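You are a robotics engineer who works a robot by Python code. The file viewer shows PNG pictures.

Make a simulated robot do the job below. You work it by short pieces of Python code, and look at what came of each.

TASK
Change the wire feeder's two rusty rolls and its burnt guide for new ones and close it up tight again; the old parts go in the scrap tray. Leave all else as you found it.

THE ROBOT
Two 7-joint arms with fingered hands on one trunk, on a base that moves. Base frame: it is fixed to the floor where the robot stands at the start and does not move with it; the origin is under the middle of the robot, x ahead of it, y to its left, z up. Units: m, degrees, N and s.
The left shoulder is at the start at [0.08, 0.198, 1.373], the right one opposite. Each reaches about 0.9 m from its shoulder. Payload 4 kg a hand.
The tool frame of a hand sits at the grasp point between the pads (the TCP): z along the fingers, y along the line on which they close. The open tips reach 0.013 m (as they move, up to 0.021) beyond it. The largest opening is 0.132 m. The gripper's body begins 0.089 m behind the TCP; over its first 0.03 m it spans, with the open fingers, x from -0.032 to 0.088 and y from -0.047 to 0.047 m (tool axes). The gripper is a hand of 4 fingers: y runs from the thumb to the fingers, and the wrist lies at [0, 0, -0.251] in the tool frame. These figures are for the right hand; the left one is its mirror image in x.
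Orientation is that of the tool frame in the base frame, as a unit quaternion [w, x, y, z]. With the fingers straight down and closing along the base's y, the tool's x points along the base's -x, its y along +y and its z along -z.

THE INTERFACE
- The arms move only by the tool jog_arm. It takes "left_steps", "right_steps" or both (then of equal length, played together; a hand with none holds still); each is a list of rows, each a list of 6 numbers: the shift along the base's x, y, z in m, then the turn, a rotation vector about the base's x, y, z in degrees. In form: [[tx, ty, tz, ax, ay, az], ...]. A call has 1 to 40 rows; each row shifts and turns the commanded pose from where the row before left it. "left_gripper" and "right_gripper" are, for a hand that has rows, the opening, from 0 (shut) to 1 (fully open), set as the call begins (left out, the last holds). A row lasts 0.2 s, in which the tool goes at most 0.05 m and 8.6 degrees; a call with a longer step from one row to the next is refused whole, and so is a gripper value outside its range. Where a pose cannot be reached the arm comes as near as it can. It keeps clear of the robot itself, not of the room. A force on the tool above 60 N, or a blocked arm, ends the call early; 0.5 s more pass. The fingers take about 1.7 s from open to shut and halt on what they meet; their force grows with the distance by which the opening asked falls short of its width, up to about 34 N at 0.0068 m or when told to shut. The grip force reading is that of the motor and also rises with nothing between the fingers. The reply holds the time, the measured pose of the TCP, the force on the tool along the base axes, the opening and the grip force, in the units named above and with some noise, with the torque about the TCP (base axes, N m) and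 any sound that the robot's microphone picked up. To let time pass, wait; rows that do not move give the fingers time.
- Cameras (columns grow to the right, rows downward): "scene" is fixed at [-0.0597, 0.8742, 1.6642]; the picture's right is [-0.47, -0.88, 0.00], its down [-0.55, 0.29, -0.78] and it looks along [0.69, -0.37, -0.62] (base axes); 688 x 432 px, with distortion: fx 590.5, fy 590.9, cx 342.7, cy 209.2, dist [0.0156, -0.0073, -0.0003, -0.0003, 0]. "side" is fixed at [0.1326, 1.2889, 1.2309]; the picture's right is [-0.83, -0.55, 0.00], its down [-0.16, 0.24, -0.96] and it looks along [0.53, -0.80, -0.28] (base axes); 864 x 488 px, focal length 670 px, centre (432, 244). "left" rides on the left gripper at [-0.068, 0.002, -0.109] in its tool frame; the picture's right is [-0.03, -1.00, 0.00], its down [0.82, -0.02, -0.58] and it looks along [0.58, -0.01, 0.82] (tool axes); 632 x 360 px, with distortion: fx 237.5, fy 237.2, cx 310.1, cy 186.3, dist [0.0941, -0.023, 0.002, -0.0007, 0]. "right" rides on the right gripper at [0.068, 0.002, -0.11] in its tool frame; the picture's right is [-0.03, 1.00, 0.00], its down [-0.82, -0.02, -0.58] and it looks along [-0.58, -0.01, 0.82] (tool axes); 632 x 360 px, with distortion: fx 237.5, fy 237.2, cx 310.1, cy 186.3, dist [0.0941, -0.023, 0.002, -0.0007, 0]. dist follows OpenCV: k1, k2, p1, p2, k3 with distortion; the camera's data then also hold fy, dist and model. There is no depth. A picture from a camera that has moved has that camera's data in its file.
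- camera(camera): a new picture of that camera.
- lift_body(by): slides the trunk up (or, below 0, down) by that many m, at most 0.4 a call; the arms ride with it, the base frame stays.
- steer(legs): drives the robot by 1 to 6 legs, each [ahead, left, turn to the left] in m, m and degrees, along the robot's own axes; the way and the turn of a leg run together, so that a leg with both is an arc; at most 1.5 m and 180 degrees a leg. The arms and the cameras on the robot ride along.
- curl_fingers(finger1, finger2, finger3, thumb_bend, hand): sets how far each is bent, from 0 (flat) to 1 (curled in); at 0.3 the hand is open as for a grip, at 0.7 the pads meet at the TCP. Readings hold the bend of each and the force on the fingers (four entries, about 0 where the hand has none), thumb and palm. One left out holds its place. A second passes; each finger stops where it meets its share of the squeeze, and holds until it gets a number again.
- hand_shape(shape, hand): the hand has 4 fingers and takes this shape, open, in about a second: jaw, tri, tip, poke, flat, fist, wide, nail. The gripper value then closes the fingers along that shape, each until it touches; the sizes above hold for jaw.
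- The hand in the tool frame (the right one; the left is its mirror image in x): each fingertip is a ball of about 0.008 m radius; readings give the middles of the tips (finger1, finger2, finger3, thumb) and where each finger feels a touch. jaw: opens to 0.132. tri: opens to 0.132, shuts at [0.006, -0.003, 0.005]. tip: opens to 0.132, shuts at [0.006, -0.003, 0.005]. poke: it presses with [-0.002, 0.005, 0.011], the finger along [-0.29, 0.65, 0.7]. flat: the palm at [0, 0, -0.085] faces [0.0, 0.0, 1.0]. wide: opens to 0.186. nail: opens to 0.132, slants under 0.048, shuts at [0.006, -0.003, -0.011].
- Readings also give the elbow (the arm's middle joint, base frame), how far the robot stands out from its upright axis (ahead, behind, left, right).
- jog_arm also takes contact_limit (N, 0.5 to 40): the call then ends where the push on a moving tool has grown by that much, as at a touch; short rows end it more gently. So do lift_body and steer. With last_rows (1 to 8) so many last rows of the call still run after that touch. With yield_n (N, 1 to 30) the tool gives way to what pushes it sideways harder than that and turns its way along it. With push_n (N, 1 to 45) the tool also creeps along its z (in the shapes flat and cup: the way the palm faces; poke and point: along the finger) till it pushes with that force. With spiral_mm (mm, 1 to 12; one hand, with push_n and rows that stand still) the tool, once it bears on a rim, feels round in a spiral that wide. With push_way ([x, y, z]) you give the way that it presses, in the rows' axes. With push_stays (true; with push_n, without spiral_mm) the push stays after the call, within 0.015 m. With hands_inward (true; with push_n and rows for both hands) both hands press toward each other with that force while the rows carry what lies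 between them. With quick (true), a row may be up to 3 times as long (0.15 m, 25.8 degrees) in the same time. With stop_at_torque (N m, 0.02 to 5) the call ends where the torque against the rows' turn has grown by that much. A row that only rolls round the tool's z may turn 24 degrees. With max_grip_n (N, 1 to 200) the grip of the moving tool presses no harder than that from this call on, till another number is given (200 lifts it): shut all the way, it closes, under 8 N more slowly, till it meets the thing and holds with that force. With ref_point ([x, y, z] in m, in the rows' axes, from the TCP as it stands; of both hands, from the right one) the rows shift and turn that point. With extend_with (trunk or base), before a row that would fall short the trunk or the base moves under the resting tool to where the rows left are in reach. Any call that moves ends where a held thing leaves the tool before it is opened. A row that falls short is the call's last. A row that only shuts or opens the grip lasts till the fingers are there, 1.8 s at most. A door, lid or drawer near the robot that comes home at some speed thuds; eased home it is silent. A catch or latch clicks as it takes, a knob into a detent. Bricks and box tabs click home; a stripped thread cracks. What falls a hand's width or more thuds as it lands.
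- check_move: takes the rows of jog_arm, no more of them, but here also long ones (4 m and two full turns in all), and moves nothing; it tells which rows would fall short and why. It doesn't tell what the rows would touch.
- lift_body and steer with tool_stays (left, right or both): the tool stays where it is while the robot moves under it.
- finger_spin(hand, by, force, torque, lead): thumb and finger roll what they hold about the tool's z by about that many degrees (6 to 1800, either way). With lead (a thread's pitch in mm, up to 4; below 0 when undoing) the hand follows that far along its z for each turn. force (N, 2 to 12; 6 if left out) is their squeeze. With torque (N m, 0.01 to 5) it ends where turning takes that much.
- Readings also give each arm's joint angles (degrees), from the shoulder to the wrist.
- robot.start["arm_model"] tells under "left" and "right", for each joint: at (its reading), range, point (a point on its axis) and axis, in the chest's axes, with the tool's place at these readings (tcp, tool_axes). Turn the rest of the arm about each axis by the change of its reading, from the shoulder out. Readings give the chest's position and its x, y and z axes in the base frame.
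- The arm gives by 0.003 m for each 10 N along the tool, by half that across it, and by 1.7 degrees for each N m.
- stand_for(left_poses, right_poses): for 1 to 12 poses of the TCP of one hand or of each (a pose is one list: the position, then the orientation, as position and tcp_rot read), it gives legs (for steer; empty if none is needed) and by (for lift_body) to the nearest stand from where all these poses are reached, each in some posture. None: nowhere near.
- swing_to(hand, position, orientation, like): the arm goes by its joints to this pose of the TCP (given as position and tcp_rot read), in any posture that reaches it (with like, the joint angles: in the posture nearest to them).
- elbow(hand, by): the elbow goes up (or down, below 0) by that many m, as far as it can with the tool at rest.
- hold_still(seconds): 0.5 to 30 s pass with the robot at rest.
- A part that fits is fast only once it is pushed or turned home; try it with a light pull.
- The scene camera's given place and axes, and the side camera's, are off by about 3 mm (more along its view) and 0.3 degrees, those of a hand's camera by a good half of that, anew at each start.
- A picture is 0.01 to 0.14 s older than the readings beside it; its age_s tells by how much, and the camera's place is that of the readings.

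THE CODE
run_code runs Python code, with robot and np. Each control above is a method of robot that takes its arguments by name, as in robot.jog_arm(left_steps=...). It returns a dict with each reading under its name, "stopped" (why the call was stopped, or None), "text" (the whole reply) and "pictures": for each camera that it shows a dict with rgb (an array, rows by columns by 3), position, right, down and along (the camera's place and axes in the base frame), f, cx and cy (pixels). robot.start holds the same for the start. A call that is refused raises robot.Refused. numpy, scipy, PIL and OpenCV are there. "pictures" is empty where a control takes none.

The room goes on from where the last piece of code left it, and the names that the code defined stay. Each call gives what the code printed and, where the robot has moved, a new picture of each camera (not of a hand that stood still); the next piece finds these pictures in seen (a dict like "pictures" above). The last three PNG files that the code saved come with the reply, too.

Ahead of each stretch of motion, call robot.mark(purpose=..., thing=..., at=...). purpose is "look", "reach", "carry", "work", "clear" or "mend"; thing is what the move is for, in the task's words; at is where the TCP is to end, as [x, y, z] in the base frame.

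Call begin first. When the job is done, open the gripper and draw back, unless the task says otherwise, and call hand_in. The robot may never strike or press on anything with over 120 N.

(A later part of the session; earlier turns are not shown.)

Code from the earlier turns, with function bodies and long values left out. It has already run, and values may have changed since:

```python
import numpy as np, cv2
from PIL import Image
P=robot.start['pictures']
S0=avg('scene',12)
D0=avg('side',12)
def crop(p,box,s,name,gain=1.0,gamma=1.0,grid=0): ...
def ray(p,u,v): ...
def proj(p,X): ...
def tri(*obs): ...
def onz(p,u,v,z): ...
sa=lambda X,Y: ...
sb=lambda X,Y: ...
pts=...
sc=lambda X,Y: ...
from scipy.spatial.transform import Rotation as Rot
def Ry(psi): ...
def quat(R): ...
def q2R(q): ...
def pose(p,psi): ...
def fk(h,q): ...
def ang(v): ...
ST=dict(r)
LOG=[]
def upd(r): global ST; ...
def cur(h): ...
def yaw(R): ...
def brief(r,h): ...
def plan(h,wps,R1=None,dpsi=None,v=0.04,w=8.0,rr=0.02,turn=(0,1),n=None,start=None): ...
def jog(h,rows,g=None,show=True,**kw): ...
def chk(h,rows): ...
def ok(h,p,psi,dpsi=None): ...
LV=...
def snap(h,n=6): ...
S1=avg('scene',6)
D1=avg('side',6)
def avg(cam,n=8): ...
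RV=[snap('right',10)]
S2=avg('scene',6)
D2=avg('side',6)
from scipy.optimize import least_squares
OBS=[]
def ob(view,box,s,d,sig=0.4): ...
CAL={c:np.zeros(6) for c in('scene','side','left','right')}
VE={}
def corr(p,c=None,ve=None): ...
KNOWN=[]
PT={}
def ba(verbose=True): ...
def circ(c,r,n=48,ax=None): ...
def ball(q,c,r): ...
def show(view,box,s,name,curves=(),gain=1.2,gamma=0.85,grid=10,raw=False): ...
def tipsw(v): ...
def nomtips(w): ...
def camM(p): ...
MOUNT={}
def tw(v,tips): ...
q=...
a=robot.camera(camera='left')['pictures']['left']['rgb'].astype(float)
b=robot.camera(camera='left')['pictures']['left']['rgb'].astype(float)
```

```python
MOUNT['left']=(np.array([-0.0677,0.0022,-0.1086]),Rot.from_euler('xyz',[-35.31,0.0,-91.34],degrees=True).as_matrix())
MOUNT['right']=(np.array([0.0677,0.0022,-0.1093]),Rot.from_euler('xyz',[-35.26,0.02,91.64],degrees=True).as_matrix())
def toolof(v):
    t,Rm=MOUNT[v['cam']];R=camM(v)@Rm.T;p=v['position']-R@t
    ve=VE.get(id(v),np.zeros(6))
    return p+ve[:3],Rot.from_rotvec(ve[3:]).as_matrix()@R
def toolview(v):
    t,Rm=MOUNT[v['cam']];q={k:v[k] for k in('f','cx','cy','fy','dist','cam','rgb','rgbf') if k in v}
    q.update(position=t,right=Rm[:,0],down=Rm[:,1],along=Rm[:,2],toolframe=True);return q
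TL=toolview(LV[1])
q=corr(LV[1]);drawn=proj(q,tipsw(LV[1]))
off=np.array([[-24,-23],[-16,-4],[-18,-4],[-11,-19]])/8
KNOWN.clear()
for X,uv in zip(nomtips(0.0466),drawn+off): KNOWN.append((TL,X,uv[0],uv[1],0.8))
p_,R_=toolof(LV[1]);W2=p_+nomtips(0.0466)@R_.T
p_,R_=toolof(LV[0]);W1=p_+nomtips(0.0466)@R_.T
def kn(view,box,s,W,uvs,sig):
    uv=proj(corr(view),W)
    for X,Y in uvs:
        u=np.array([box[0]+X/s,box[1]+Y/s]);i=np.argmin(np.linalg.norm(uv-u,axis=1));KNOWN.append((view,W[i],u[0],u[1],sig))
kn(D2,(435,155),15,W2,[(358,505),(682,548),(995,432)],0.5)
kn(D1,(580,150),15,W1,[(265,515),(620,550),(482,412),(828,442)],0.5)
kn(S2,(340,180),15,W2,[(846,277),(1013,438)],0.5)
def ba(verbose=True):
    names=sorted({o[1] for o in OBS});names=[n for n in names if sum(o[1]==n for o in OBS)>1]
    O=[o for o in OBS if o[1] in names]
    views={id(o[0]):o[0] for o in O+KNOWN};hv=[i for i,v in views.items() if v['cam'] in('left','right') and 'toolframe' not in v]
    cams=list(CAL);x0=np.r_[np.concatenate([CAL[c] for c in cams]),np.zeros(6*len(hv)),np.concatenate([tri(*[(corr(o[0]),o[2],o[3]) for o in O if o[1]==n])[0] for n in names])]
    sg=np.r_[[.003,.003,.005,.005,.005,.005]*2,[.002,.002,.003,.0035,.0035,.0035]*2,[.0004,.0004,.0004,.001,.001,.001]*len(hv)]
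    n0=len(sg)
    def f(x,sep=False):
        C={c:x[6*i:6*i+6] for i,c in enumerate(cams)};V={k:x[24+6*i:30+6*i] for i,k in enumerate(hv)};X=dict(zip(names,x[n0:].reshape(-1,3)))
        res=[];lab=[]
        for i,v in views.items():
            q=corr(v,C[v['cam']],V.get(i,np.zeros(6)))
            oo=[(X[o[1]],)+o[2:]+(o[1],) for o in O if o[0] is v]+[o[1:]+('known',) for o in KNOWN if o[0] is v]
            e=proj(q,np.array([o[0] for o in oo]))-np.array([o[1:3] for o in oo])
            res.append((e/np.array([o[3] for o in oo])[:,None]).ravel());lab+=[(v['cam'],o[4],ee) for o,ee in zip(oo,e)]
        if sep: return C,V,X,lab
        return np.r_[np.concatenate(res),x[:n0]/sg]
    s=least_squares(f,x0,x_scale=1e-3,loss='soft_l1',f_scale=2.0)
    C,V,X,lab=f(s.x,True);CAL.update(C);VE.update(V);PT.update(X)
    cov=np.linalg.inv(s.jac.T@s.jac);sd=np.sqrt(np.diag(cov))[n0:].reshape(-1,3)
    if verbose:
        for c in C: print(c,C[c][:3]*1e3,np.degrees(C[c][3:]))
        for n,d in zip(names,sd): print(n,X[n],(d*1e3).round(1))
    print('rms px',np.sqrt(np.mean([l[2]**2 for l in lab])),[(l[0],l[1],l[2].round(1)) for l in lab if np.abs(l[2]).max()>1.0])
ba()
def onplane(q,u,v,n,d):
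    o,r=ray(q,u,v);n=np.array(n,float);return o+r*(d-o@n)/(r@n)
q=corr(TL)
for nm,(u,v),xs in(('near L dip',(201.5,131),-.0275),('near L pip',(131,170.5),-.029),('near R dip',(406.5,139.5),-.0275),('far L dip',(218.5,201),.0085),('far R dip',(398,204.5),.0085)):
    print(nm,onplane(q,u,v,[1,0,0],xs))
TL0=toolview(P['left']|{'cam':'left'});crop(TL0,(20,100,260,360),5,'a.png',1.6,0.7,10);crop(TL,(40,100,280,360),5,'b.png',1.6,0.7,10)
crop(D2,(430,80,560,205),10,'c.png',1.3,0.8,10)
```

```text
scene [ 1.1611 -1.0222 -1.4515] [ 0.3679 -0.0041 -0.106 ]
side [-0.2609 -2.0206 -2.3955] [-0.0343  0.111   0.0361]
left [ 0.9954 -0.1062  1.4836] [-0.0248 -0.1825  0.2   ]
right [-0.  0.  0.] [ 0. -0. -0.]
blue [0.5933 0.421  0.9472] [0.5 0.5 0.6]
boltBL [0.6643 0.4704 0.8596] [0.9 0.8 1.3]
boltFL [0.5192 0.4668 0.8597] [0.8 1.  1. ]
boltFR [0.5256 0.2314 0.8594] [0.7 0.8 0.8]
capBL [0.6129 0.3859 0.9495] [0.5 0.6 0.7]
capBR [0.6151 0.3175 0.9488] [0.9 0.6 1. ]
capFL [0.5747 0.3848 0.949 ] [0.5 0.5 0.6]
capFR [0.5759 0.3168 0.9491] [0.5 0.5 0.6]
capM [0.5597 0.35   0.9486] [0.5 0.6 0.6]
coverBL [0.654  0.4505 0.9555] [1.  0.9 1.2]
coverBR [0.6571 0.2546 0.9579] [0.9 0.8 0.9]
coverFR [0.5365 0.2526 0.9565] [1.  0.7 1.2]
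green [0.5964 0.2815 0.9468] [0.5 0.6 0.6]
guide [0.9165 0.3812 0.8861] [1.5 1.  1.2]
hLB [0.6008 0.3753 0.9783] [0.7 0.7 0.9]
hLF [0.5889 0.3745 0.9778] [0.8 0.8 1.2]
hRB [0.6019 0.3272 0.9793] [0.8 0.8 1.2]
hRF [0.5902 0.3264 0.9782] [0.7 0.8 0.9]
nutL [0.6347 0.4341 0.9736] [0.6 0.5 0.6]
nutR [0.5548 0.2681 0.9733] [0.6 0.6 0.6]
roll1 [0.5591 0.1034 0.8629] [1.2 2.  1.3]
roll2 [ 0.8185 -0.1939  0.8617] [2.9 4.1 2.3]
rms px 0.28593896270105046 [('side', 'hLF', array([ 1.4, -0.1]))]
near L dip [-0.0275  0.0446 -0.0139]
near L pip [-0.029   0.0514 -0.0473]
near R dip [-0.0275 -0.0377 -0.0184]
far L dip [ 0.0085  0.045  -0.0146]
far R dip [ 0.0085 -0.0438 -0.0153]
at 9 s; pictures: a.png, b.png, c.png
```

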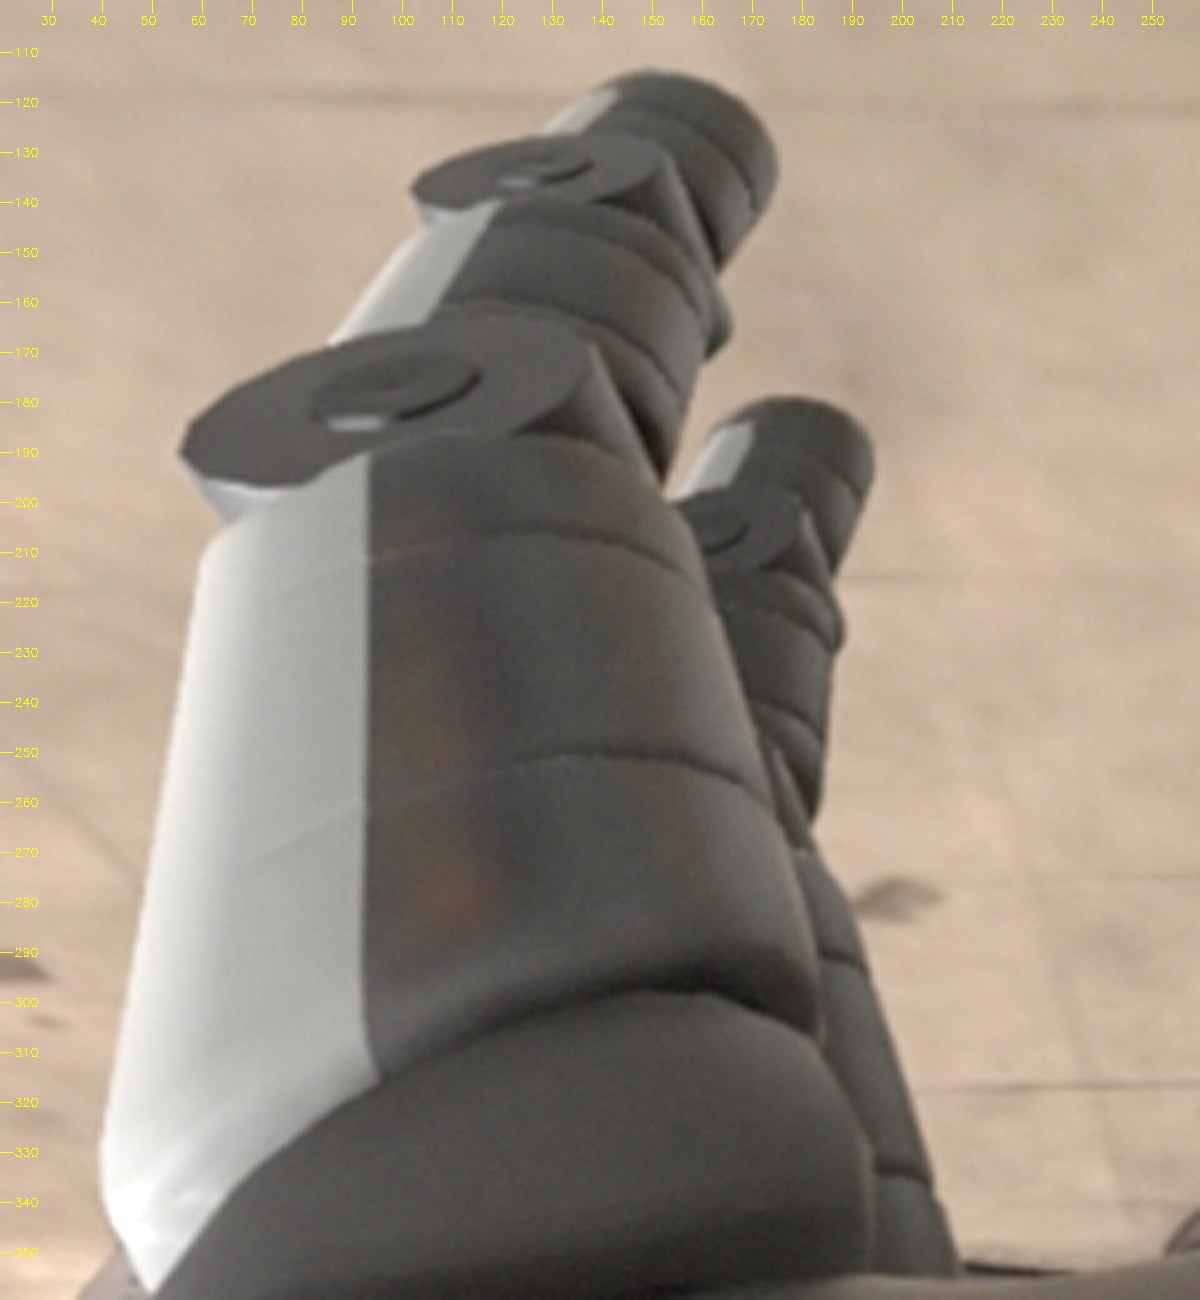

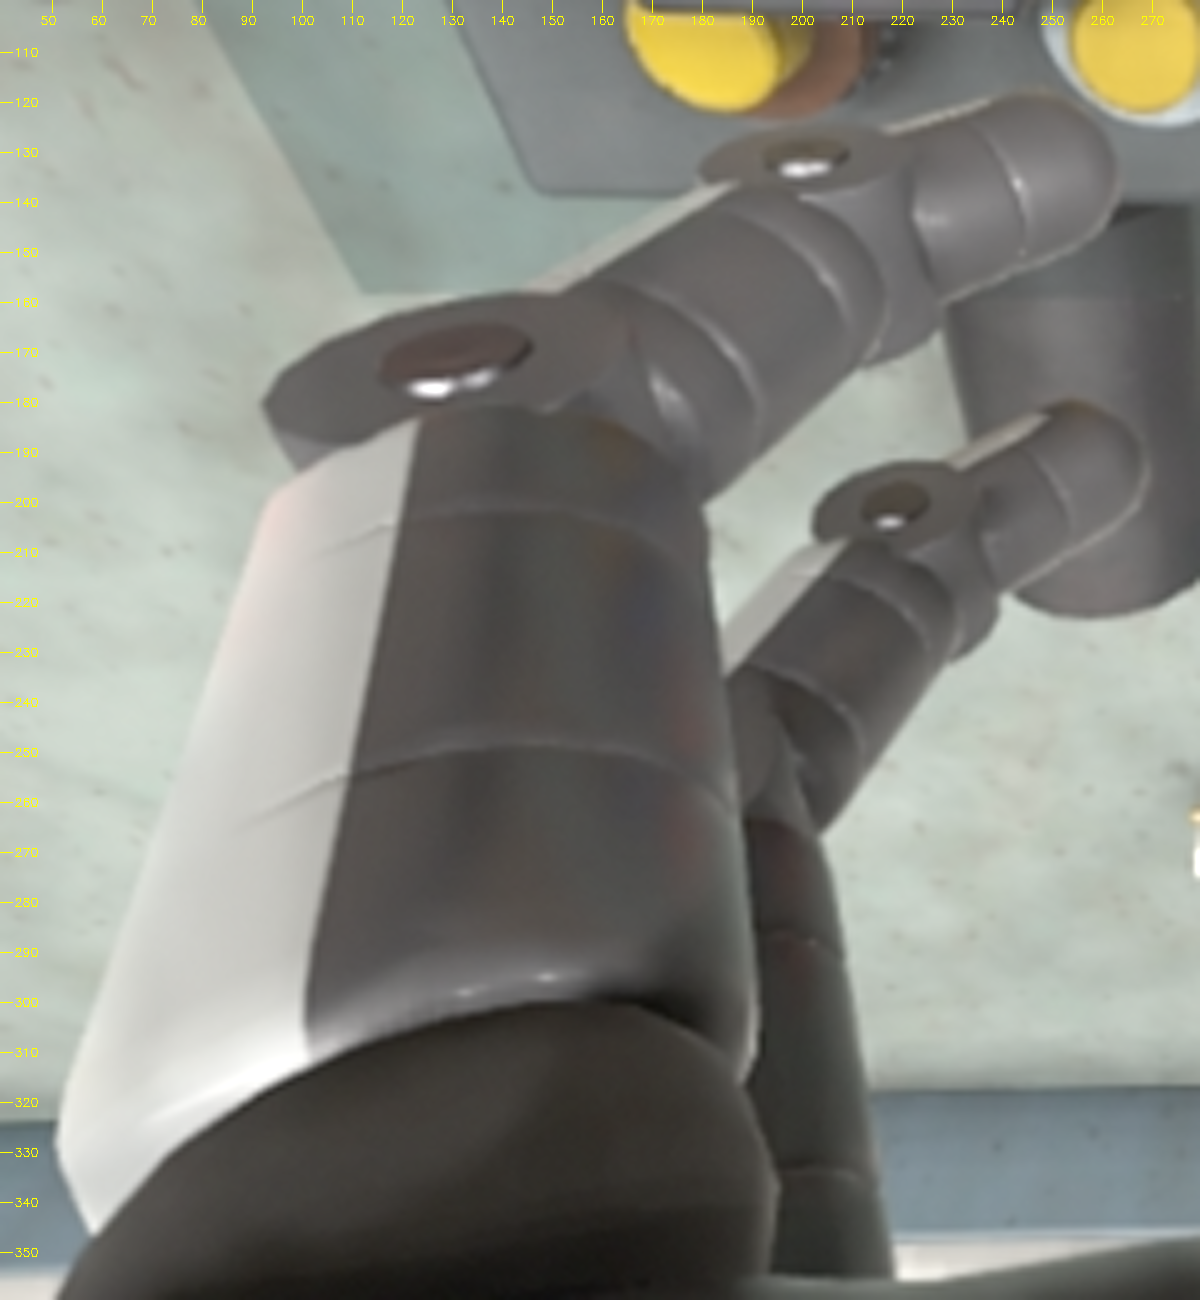

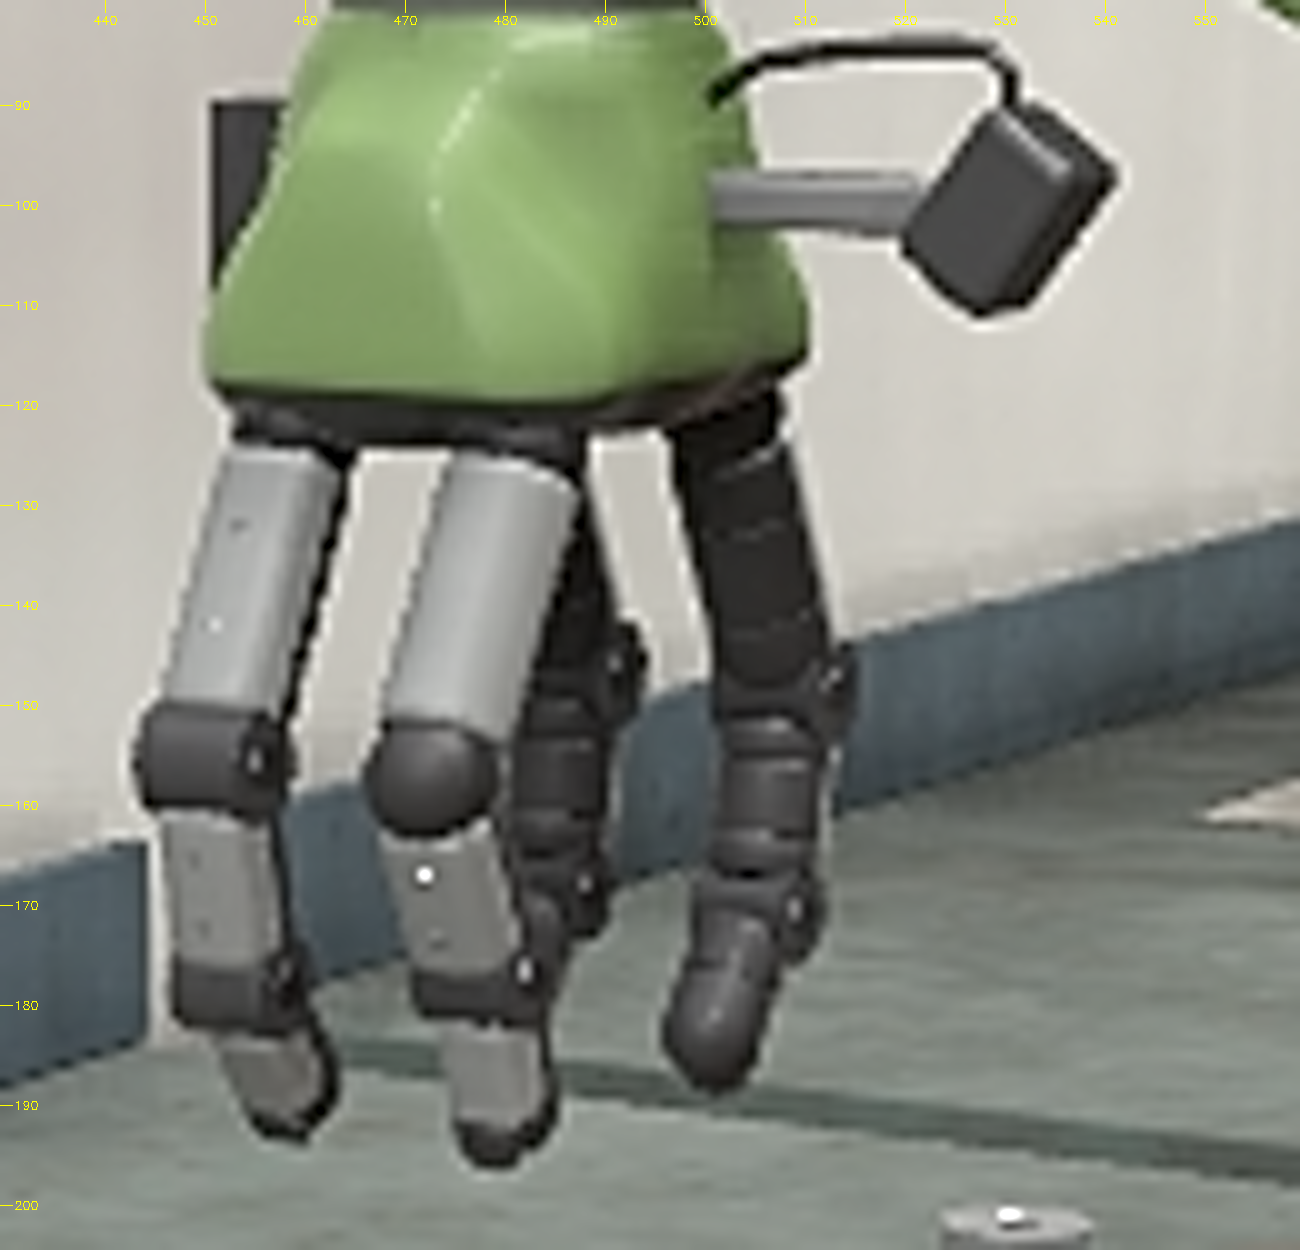

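```python
def snap(h,n=6):
    q=avg(h,n);q['tcp']=toolof(q);q['tips']=np.array(ST[h+'_fingertips']);q['h']=h;q['st']=dict(ST);return q
def go(h,wps,psi=None,g=None,R1=None,check=True,show=True,hold=0,pk={},**kw):
    if R1 is None and psi is not None: R1=Ry(psi)
    rows=plan(h,wps,R1,**pk)+[[0.0]*6]*hold
    if check:
        t=robot.check_move(**{h+'_steps':rows})['text']
        if 'every row is in reach' not in t: print('NOT RUN',t);raise RuntimeError('reach')
    return jog(h,rows,g,show,**kw)
nL=PT['nutL'].copy()
robot.mark(purpose='reach',thing="the cover's left red nut",at=[nL[0],nL[1],0.9745])
r=go('left',[[nL[0],nL[1],1.005],[nL[0],nL[1],0.9745]],180,g=0.25,pk=dict(v=0.015))
v=snap('left');LV.append(v);print(v['tcp'][0])
show(v,(200,60,440,260),5.5,'a.png',[circ(nL,0.014)]+[ball(corr(v),c,0.008) for c in tipsw(v)])
d=avg('side',4);crop(d,(425,185,535,275),11,'b.png',1.3,0.8,10)
```

```text
left t 11.0 p [0.6346 0.4324 0.9752] yaw 179.9 z [ 0.002 -0.002 -1.   ] F [0.4, 0.9, -0.1] T [-0.04, -0.03, -0.02] w 0.0323 gf 0.2 stop None
   ff [0.1, 0.1, 0.0, 0.1, 0.0, 0.1] tips [[-0.0176, 0.0239, 0.0051], [0.018, 0.0234, 0.0045], [0.0181, -0.0252, 0.0049], [-0.0183, -0.024, 0.0047]] J [13.7, -17.1, 69.8, 58.6, 122.6, 144.7, 18.7]
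   > left joints allow a turn about the tool's z of: [200.0, -170.0]
[0.632  0.434  0.9751]
at 11 s; pictures: scene, left, side, a.png, b.png
```

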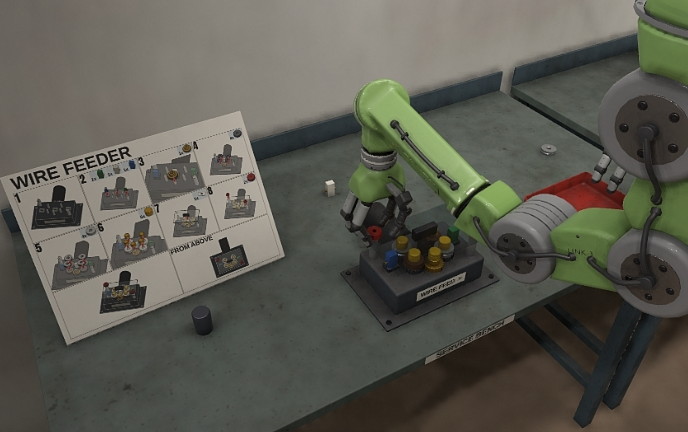

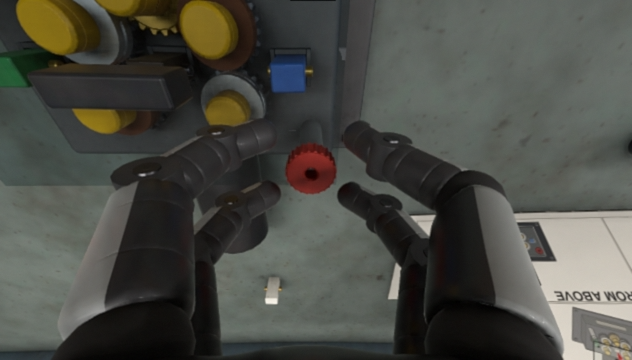

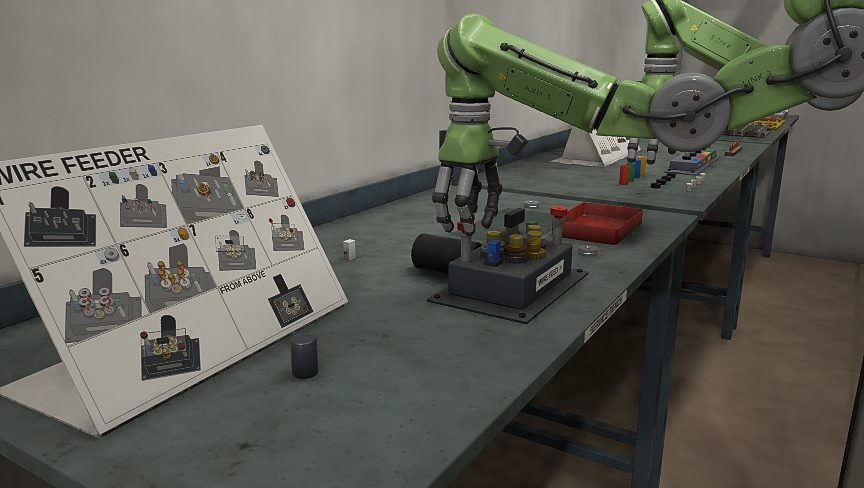

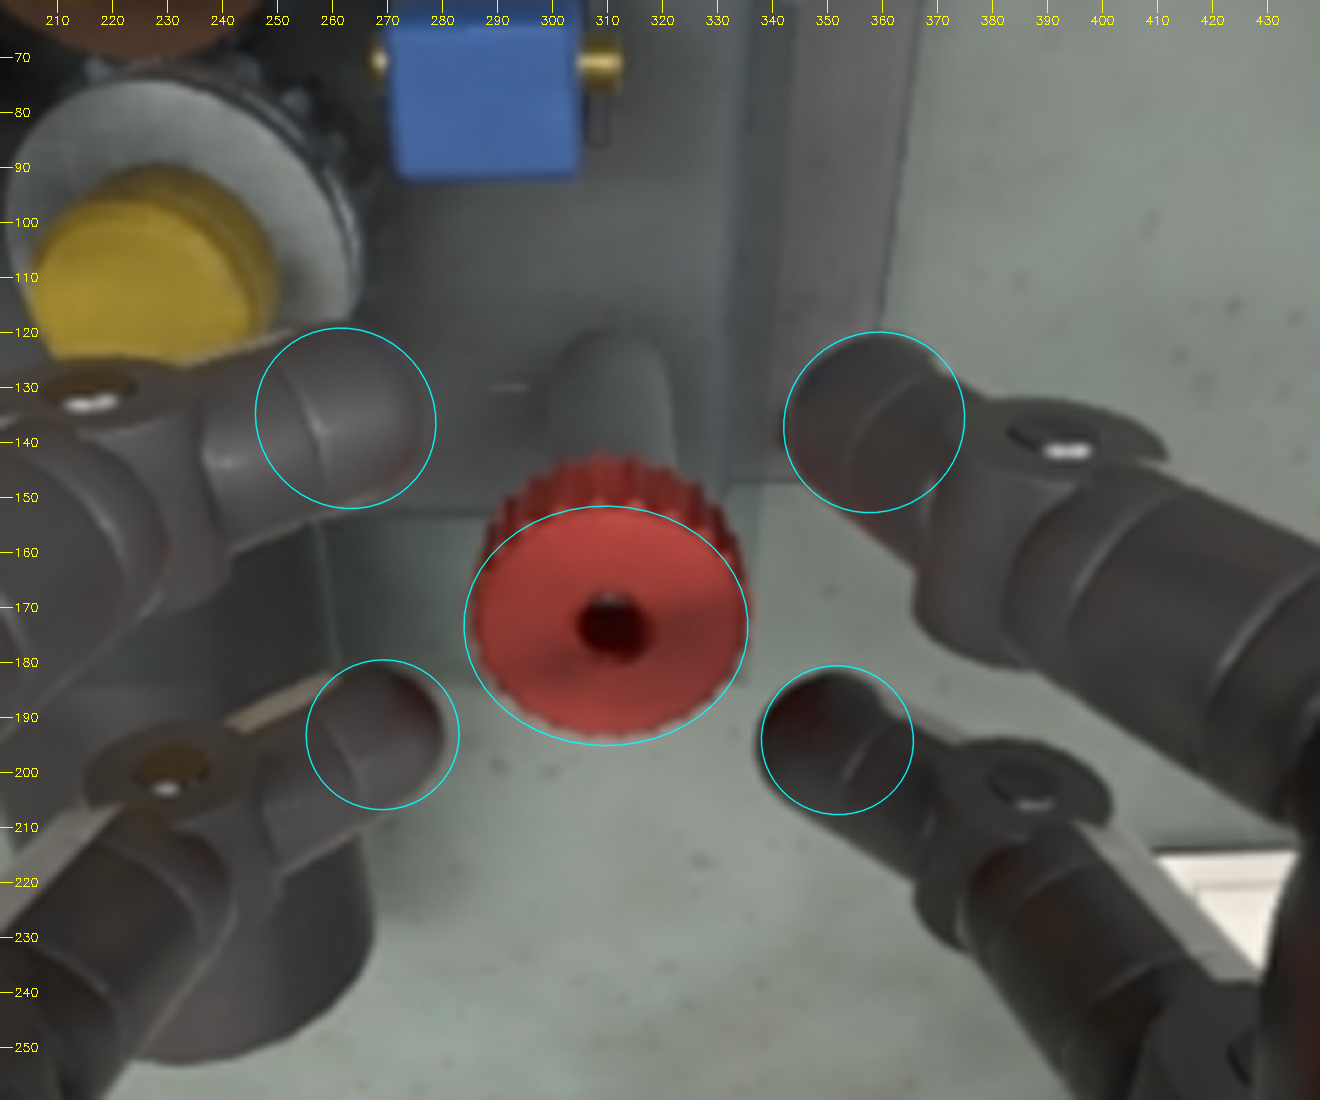

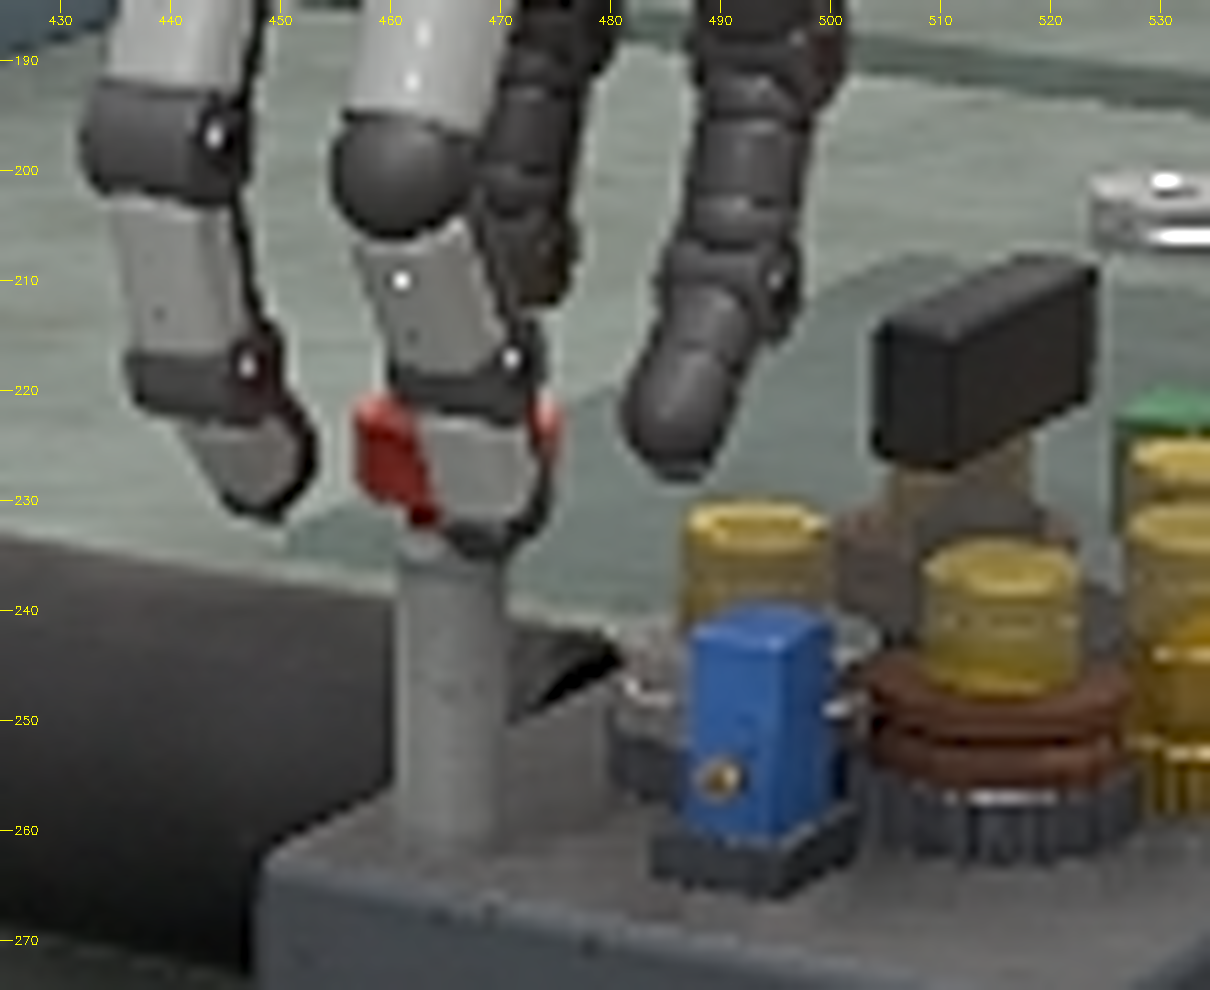

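```python
print(v['tcp'][1][:,2],yaw(v['tcp'][1]))
r=upd(robot.hold_still(seconds=0.5));brief(r,'left');print(r['chest position'],r['chest axes'])
v2=snap('left',2);print(v2['tcp'][0],v2['tcp'][1][:,2],yaw(v2['tcp'][1]))
def intool(v,u,vv,z):
    X=onz(corr(v),u,vv,z);p,R=toolof(v);return X,R.T@(X-p)
print(intool(v,200+614/5.5,60+628/5.5,nL[2]))
```

```text
[ 0.0006 -0.0021 -1.    ] -179.98071217472503
left t 11.5 p [0.6342 0.432  0.9752] yaw 179.9 z [ 0.002 -0.002 -1.   ] F [-0.3, 0.2, 0.0] T [-0.01, 0.0, 0.02] w 0.0323 gf 0.1 stop None
   ff [0.0, 0.0, 0.0, 0.0, 0.0, 0.0] tips [[-0.0176, 0.0239, 0.0051], [0.018, 0.0234, 0.0045], [0.0181, -0.0252, 0.0049], [-0.0183, -0.024, 0.0047]] J [13.7, -17.2, 69.8, 58.7, 122.6, 144.7, 18.7]
   > left_mean force: [-0.2, -0.1, 0.03]
   > right_mean force: [0.4, 0.08, 0.1]
[0.1619, 0.1394, 1.3814] [[1.0, -0.0001, -0.0012], [0.0001, 1.0, -0.0002], [0.0012, 0.0002, 1.0]]
[0.6316 0.4337 0.9751] [ 0.001 -0.002 -1.   ] 179.989985616162
(array([0.6341, 0.4349, 0.9736]), array([ 0.0021, -0.0009,  0.0015]))
at 12 s; pictures: scene, side
```

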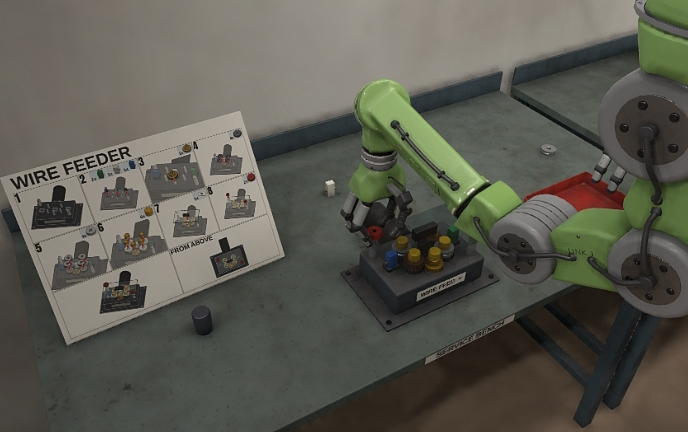

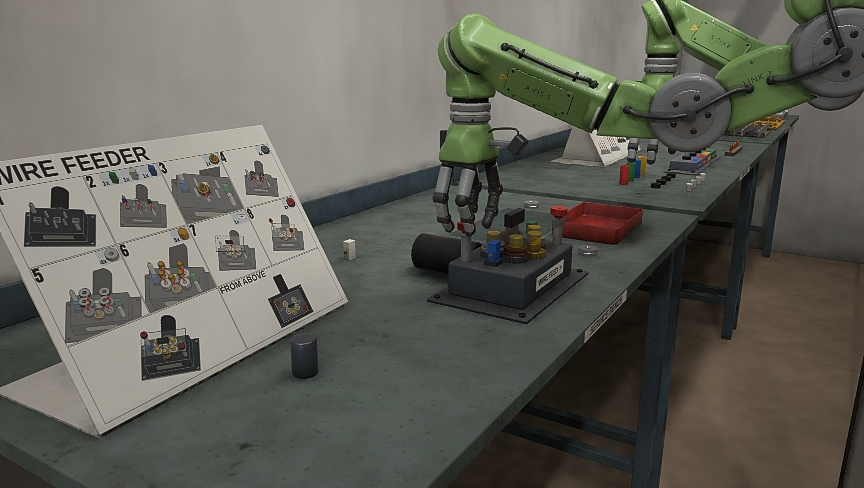

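```python
robot.mark(purpose='work',thing="the cover's left red nut",at=[nL[0],nL[1],0.974])
r=jog('left',[[0.0021,0.0009,-0.001,0,0,0]]+[[0.0]*6]*4,g=0.0,max_grip_n=15)
v=snap('left');print(v['tcp'][0])
show(v,(200,60,440,260),5.5,'a.png',[circ(nL,0.014)]+[ball(corr(v),c,0.008) for c in tipsw(v)])
```

```text
left t 13.0 p [0.636  0.4336 0.9737] yaw 179.9 z [ 0.002 -0.002 -1.   ] F [0.3, -0.1, 0.4] T [0.0, 0.06, 0.0] w 0.0 gf 6.8 stop None
   ff [1.0, 0.9, 1.0, 0.0, 1.7, 0.1] tips [[-0.0176, 0.0073, 0.006], [0.0182, 0.0078, 0.006], [0.0178, -0.008, 0.0061], [-0.0191, -0.0073, 0.0057]] J [13.7, -16.4, 69.3, 58.4, 122.8, 144.4, 18.9]
   > left_mean force: [0.27, -0.02, 0.02]
   > left_touch: [[-0.0135, 0.0046, 0.0058], [0.0113, 0.0053, 0.0059], [0.0124, -0.005, 0.0062], [-0.013, -0.0029, 0.0061]]
   > right_mean force: [-0.23, 0.11, 0.01]
   > left joints allow a turn about the tool's z of: [200.0, -170.0]
[0.6345 0.4352 0.9748]
at 13 s; pictures: scene, left, side, a.png
```

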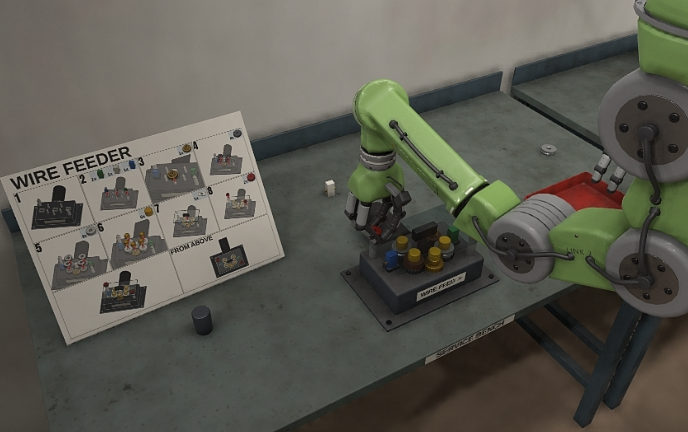

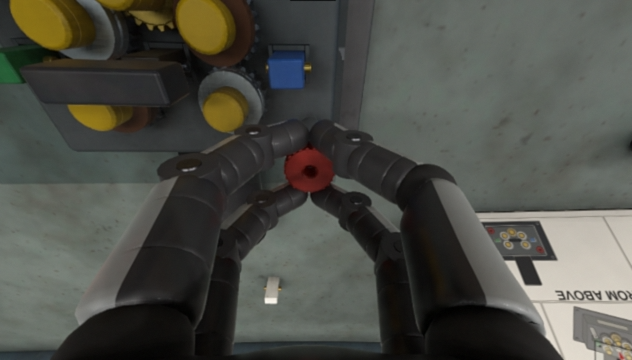

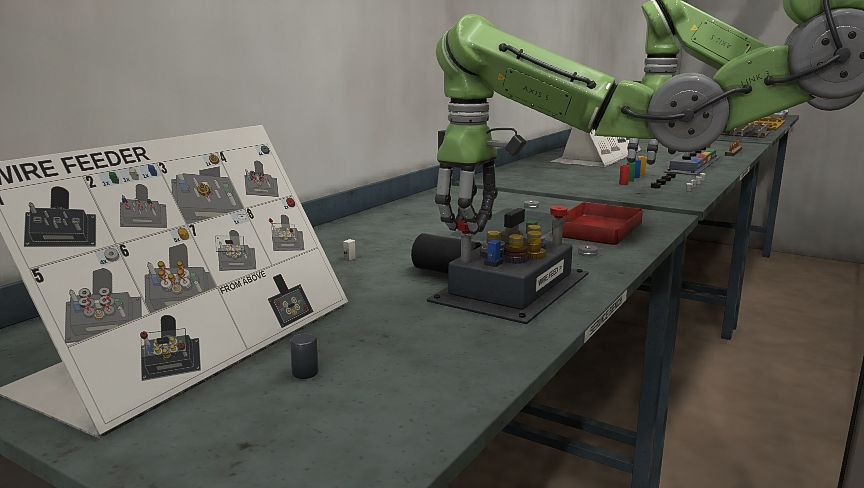

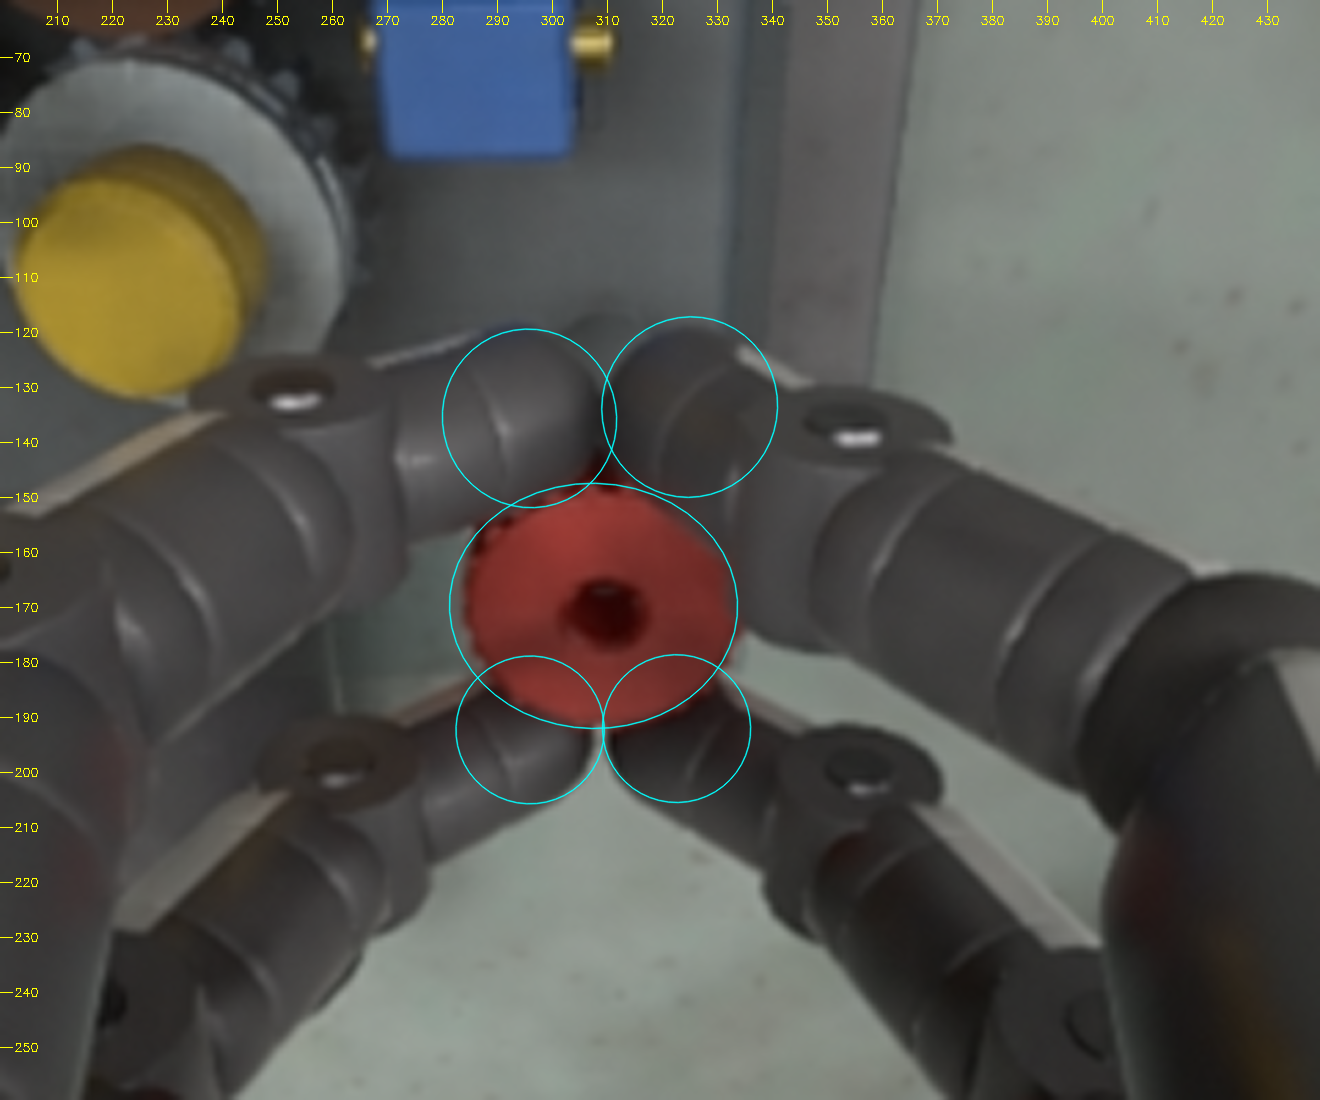

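```python
print(intool(v,200+607/5.5,60+615/5.5,nL[2]))
robot.mark(purpose='mend',thing="the cover's left red nut",at=[nL[0]+0.018,nL[1],0.974])
Z=[[0.0]*6]
r=jog('left',Z*2+[[0.003,0,0,0,0,0],[0.006,0,0,0,0,0],[0.006,0,0,0,0,0],[0.003,0,0,0,0,0]],g=0.29)
v=snap('left');print(v['tcp'][0])
show(v,(200,60,440,260),5.5,'a.png',[circ(nL,0.0135)]+[ball(corr(v),c,0.008) for c in tipsw(v)])
```

```text
(array([0.6348, 0.4354, 0.9736]), array([ 0.0004, -0.0002,  0.0011]))
left t 15.1 p [0.6531 0.4329 0.9732] yaw 179.9 z [ 0.002 -0.002 -1.   ] F [-0.1, -0.2, -0.2] T [0.0, -0.01, 0.02] w 0.0386 gf 0.0 stop None
   ff [0.0, 0.0, 0.0, 0.0, 0.1, 0.0] tips [[-0.0178, 0.0267, 0.0049], [0.0186, 0.0271, 0.0054], [0.018, -0.0275, 0.0051], [-0.0193, -0.027, 0.0045]] J [13.1, -11.6, 66.6, 55.8, 123.5, 143.5, 20.2]
   > left joints allow a turn about the tool's z of: [200.0, -170.0]
[0.6524 0.4338 0.9754]
at 15 s; pictures: scene, left, side, a.png
```

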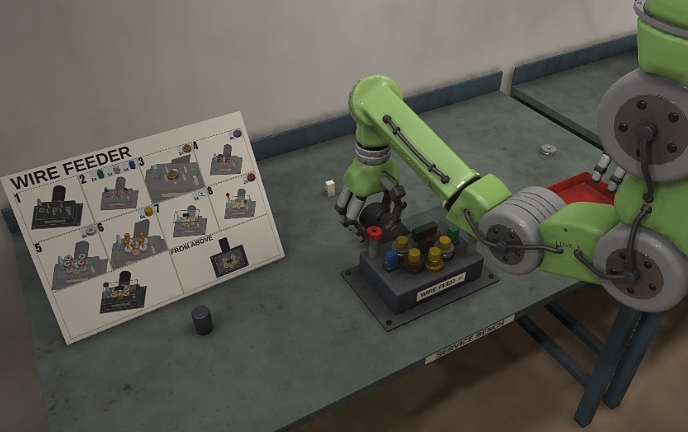

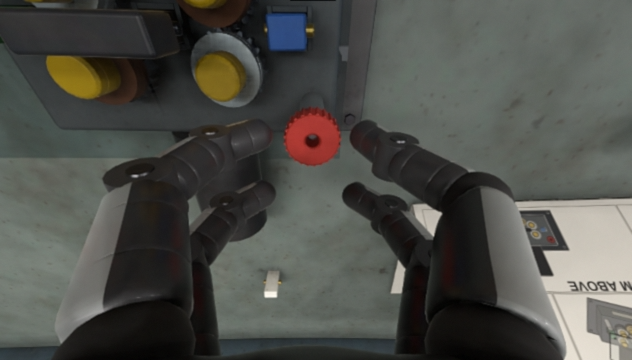

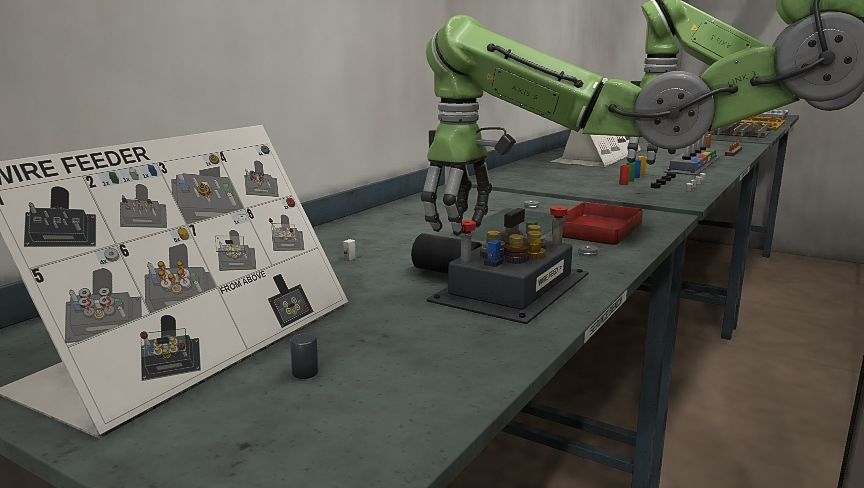

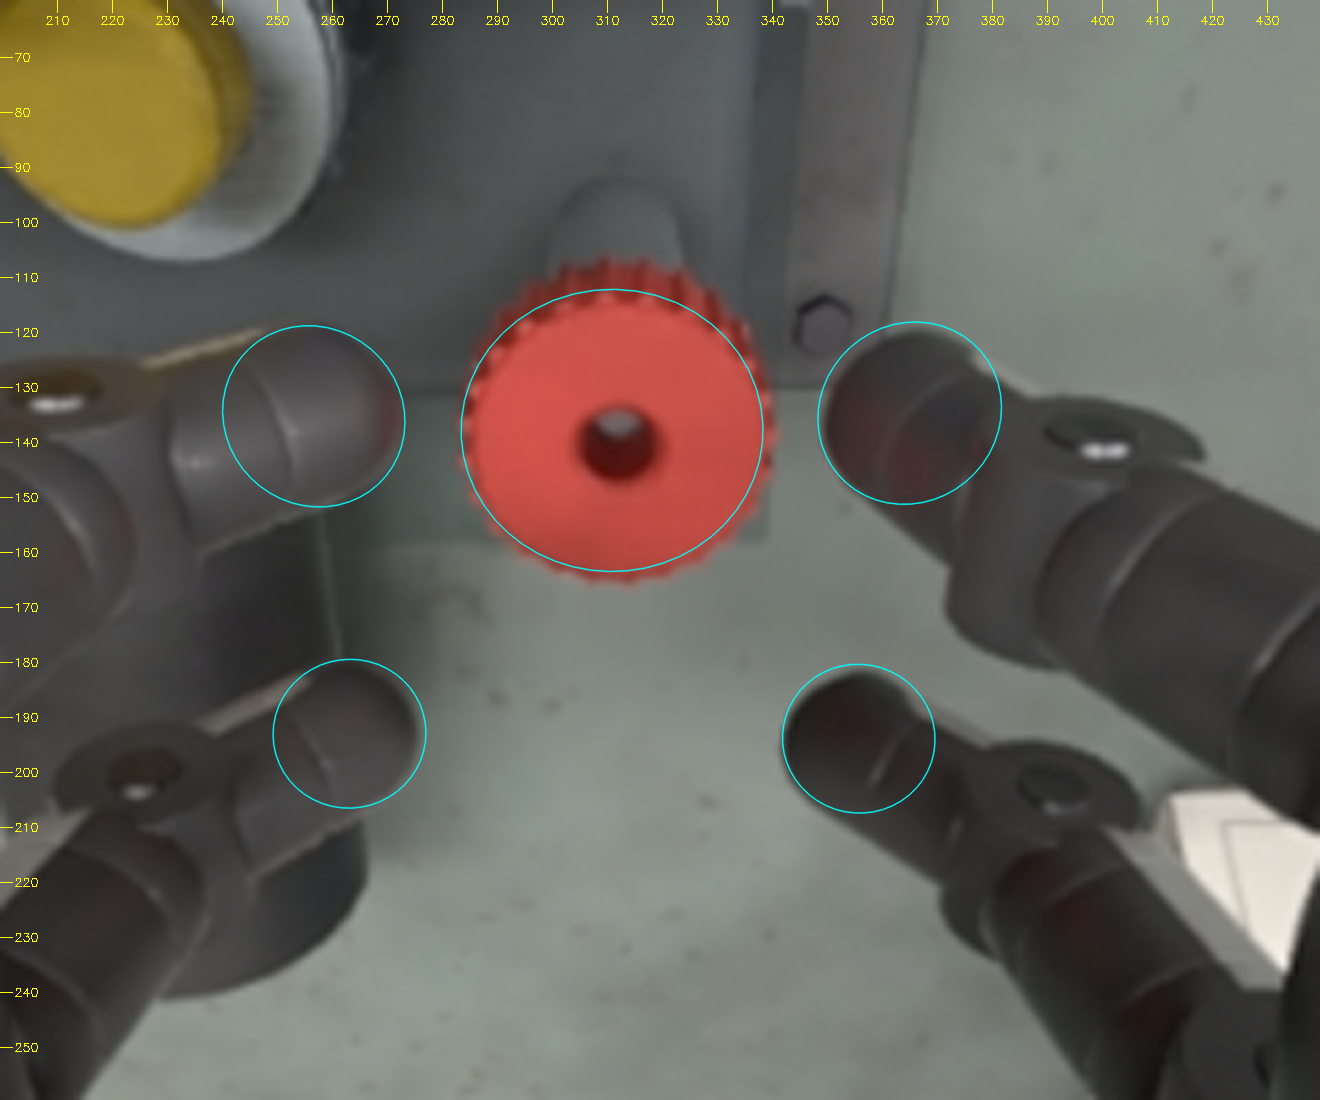

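```python
def toolpt(v,u,vv,zt):
    q=corr(toolview(v));return onplane(q,u,vv,[0,0,1],zt)
x=toolpt(v,200+618/5.5,60+444/5.5,0.0004);print(x)
d=cur('left')[1]@np.array([x[0]+0.018,x[1],0]);print(d)
robot.mark(purpose='work',thing="the cover's left red nut",at=[nL[0]+0.018,nL[1],0.974])
r=jog('left',[[d[0],d[1],-0.0005,0,0,0]]+Z*4,g=0.0,max_grip_n=25)
v=snap('left');print(v['tcp'][0])
show(v,(200,60,440,260),5.5,'a.png',[circ(nL,0.0135)]+[ball(corr(v),c,0.008) for c in tipsw(v)])
```

```text
[-0.0179 -0.0008  0.0004]
[ 0.0001  0.0008 -0.    ]
left t 17.2 p [0.6531 0.4338 0.9722] yaw 179.9 z [ 0.002 -0.002 -1.   ] F [-1.0, -0.4, -0.5] T [0.0, -0.03, 0.0] w 0.0145 gf 24.8 stop None
   ff [10.6, 0.0, 0.0, 0.1, 10.7, 0.0] tips [[-0.0187, 0.0183, 0.0052], [0.0177, 0.0059, 0.0042], [0.0176, -0.0049, 0.0055], [-0.0191, -0.0186, 0.0051]] J [13.2, -11.6, 66.4, 55.9, 123.7, 143.2, 20.3]
   > left_mean force: [-0.32, 0.58, -0.02]
   > left_touch: [[-0.0184, 0.0128, 0.0054], -, -, [-0.0183, -0.0126, 0.0052]]
   > right_mean force: [-0.03, -0.16, -0.21]
   > left joints allow a turn about the tool's z of: [200.0, -170.0]
[0.6516 0.4354 0.973 ]
at 17 s; pictures: scene, left, side, a.png
```

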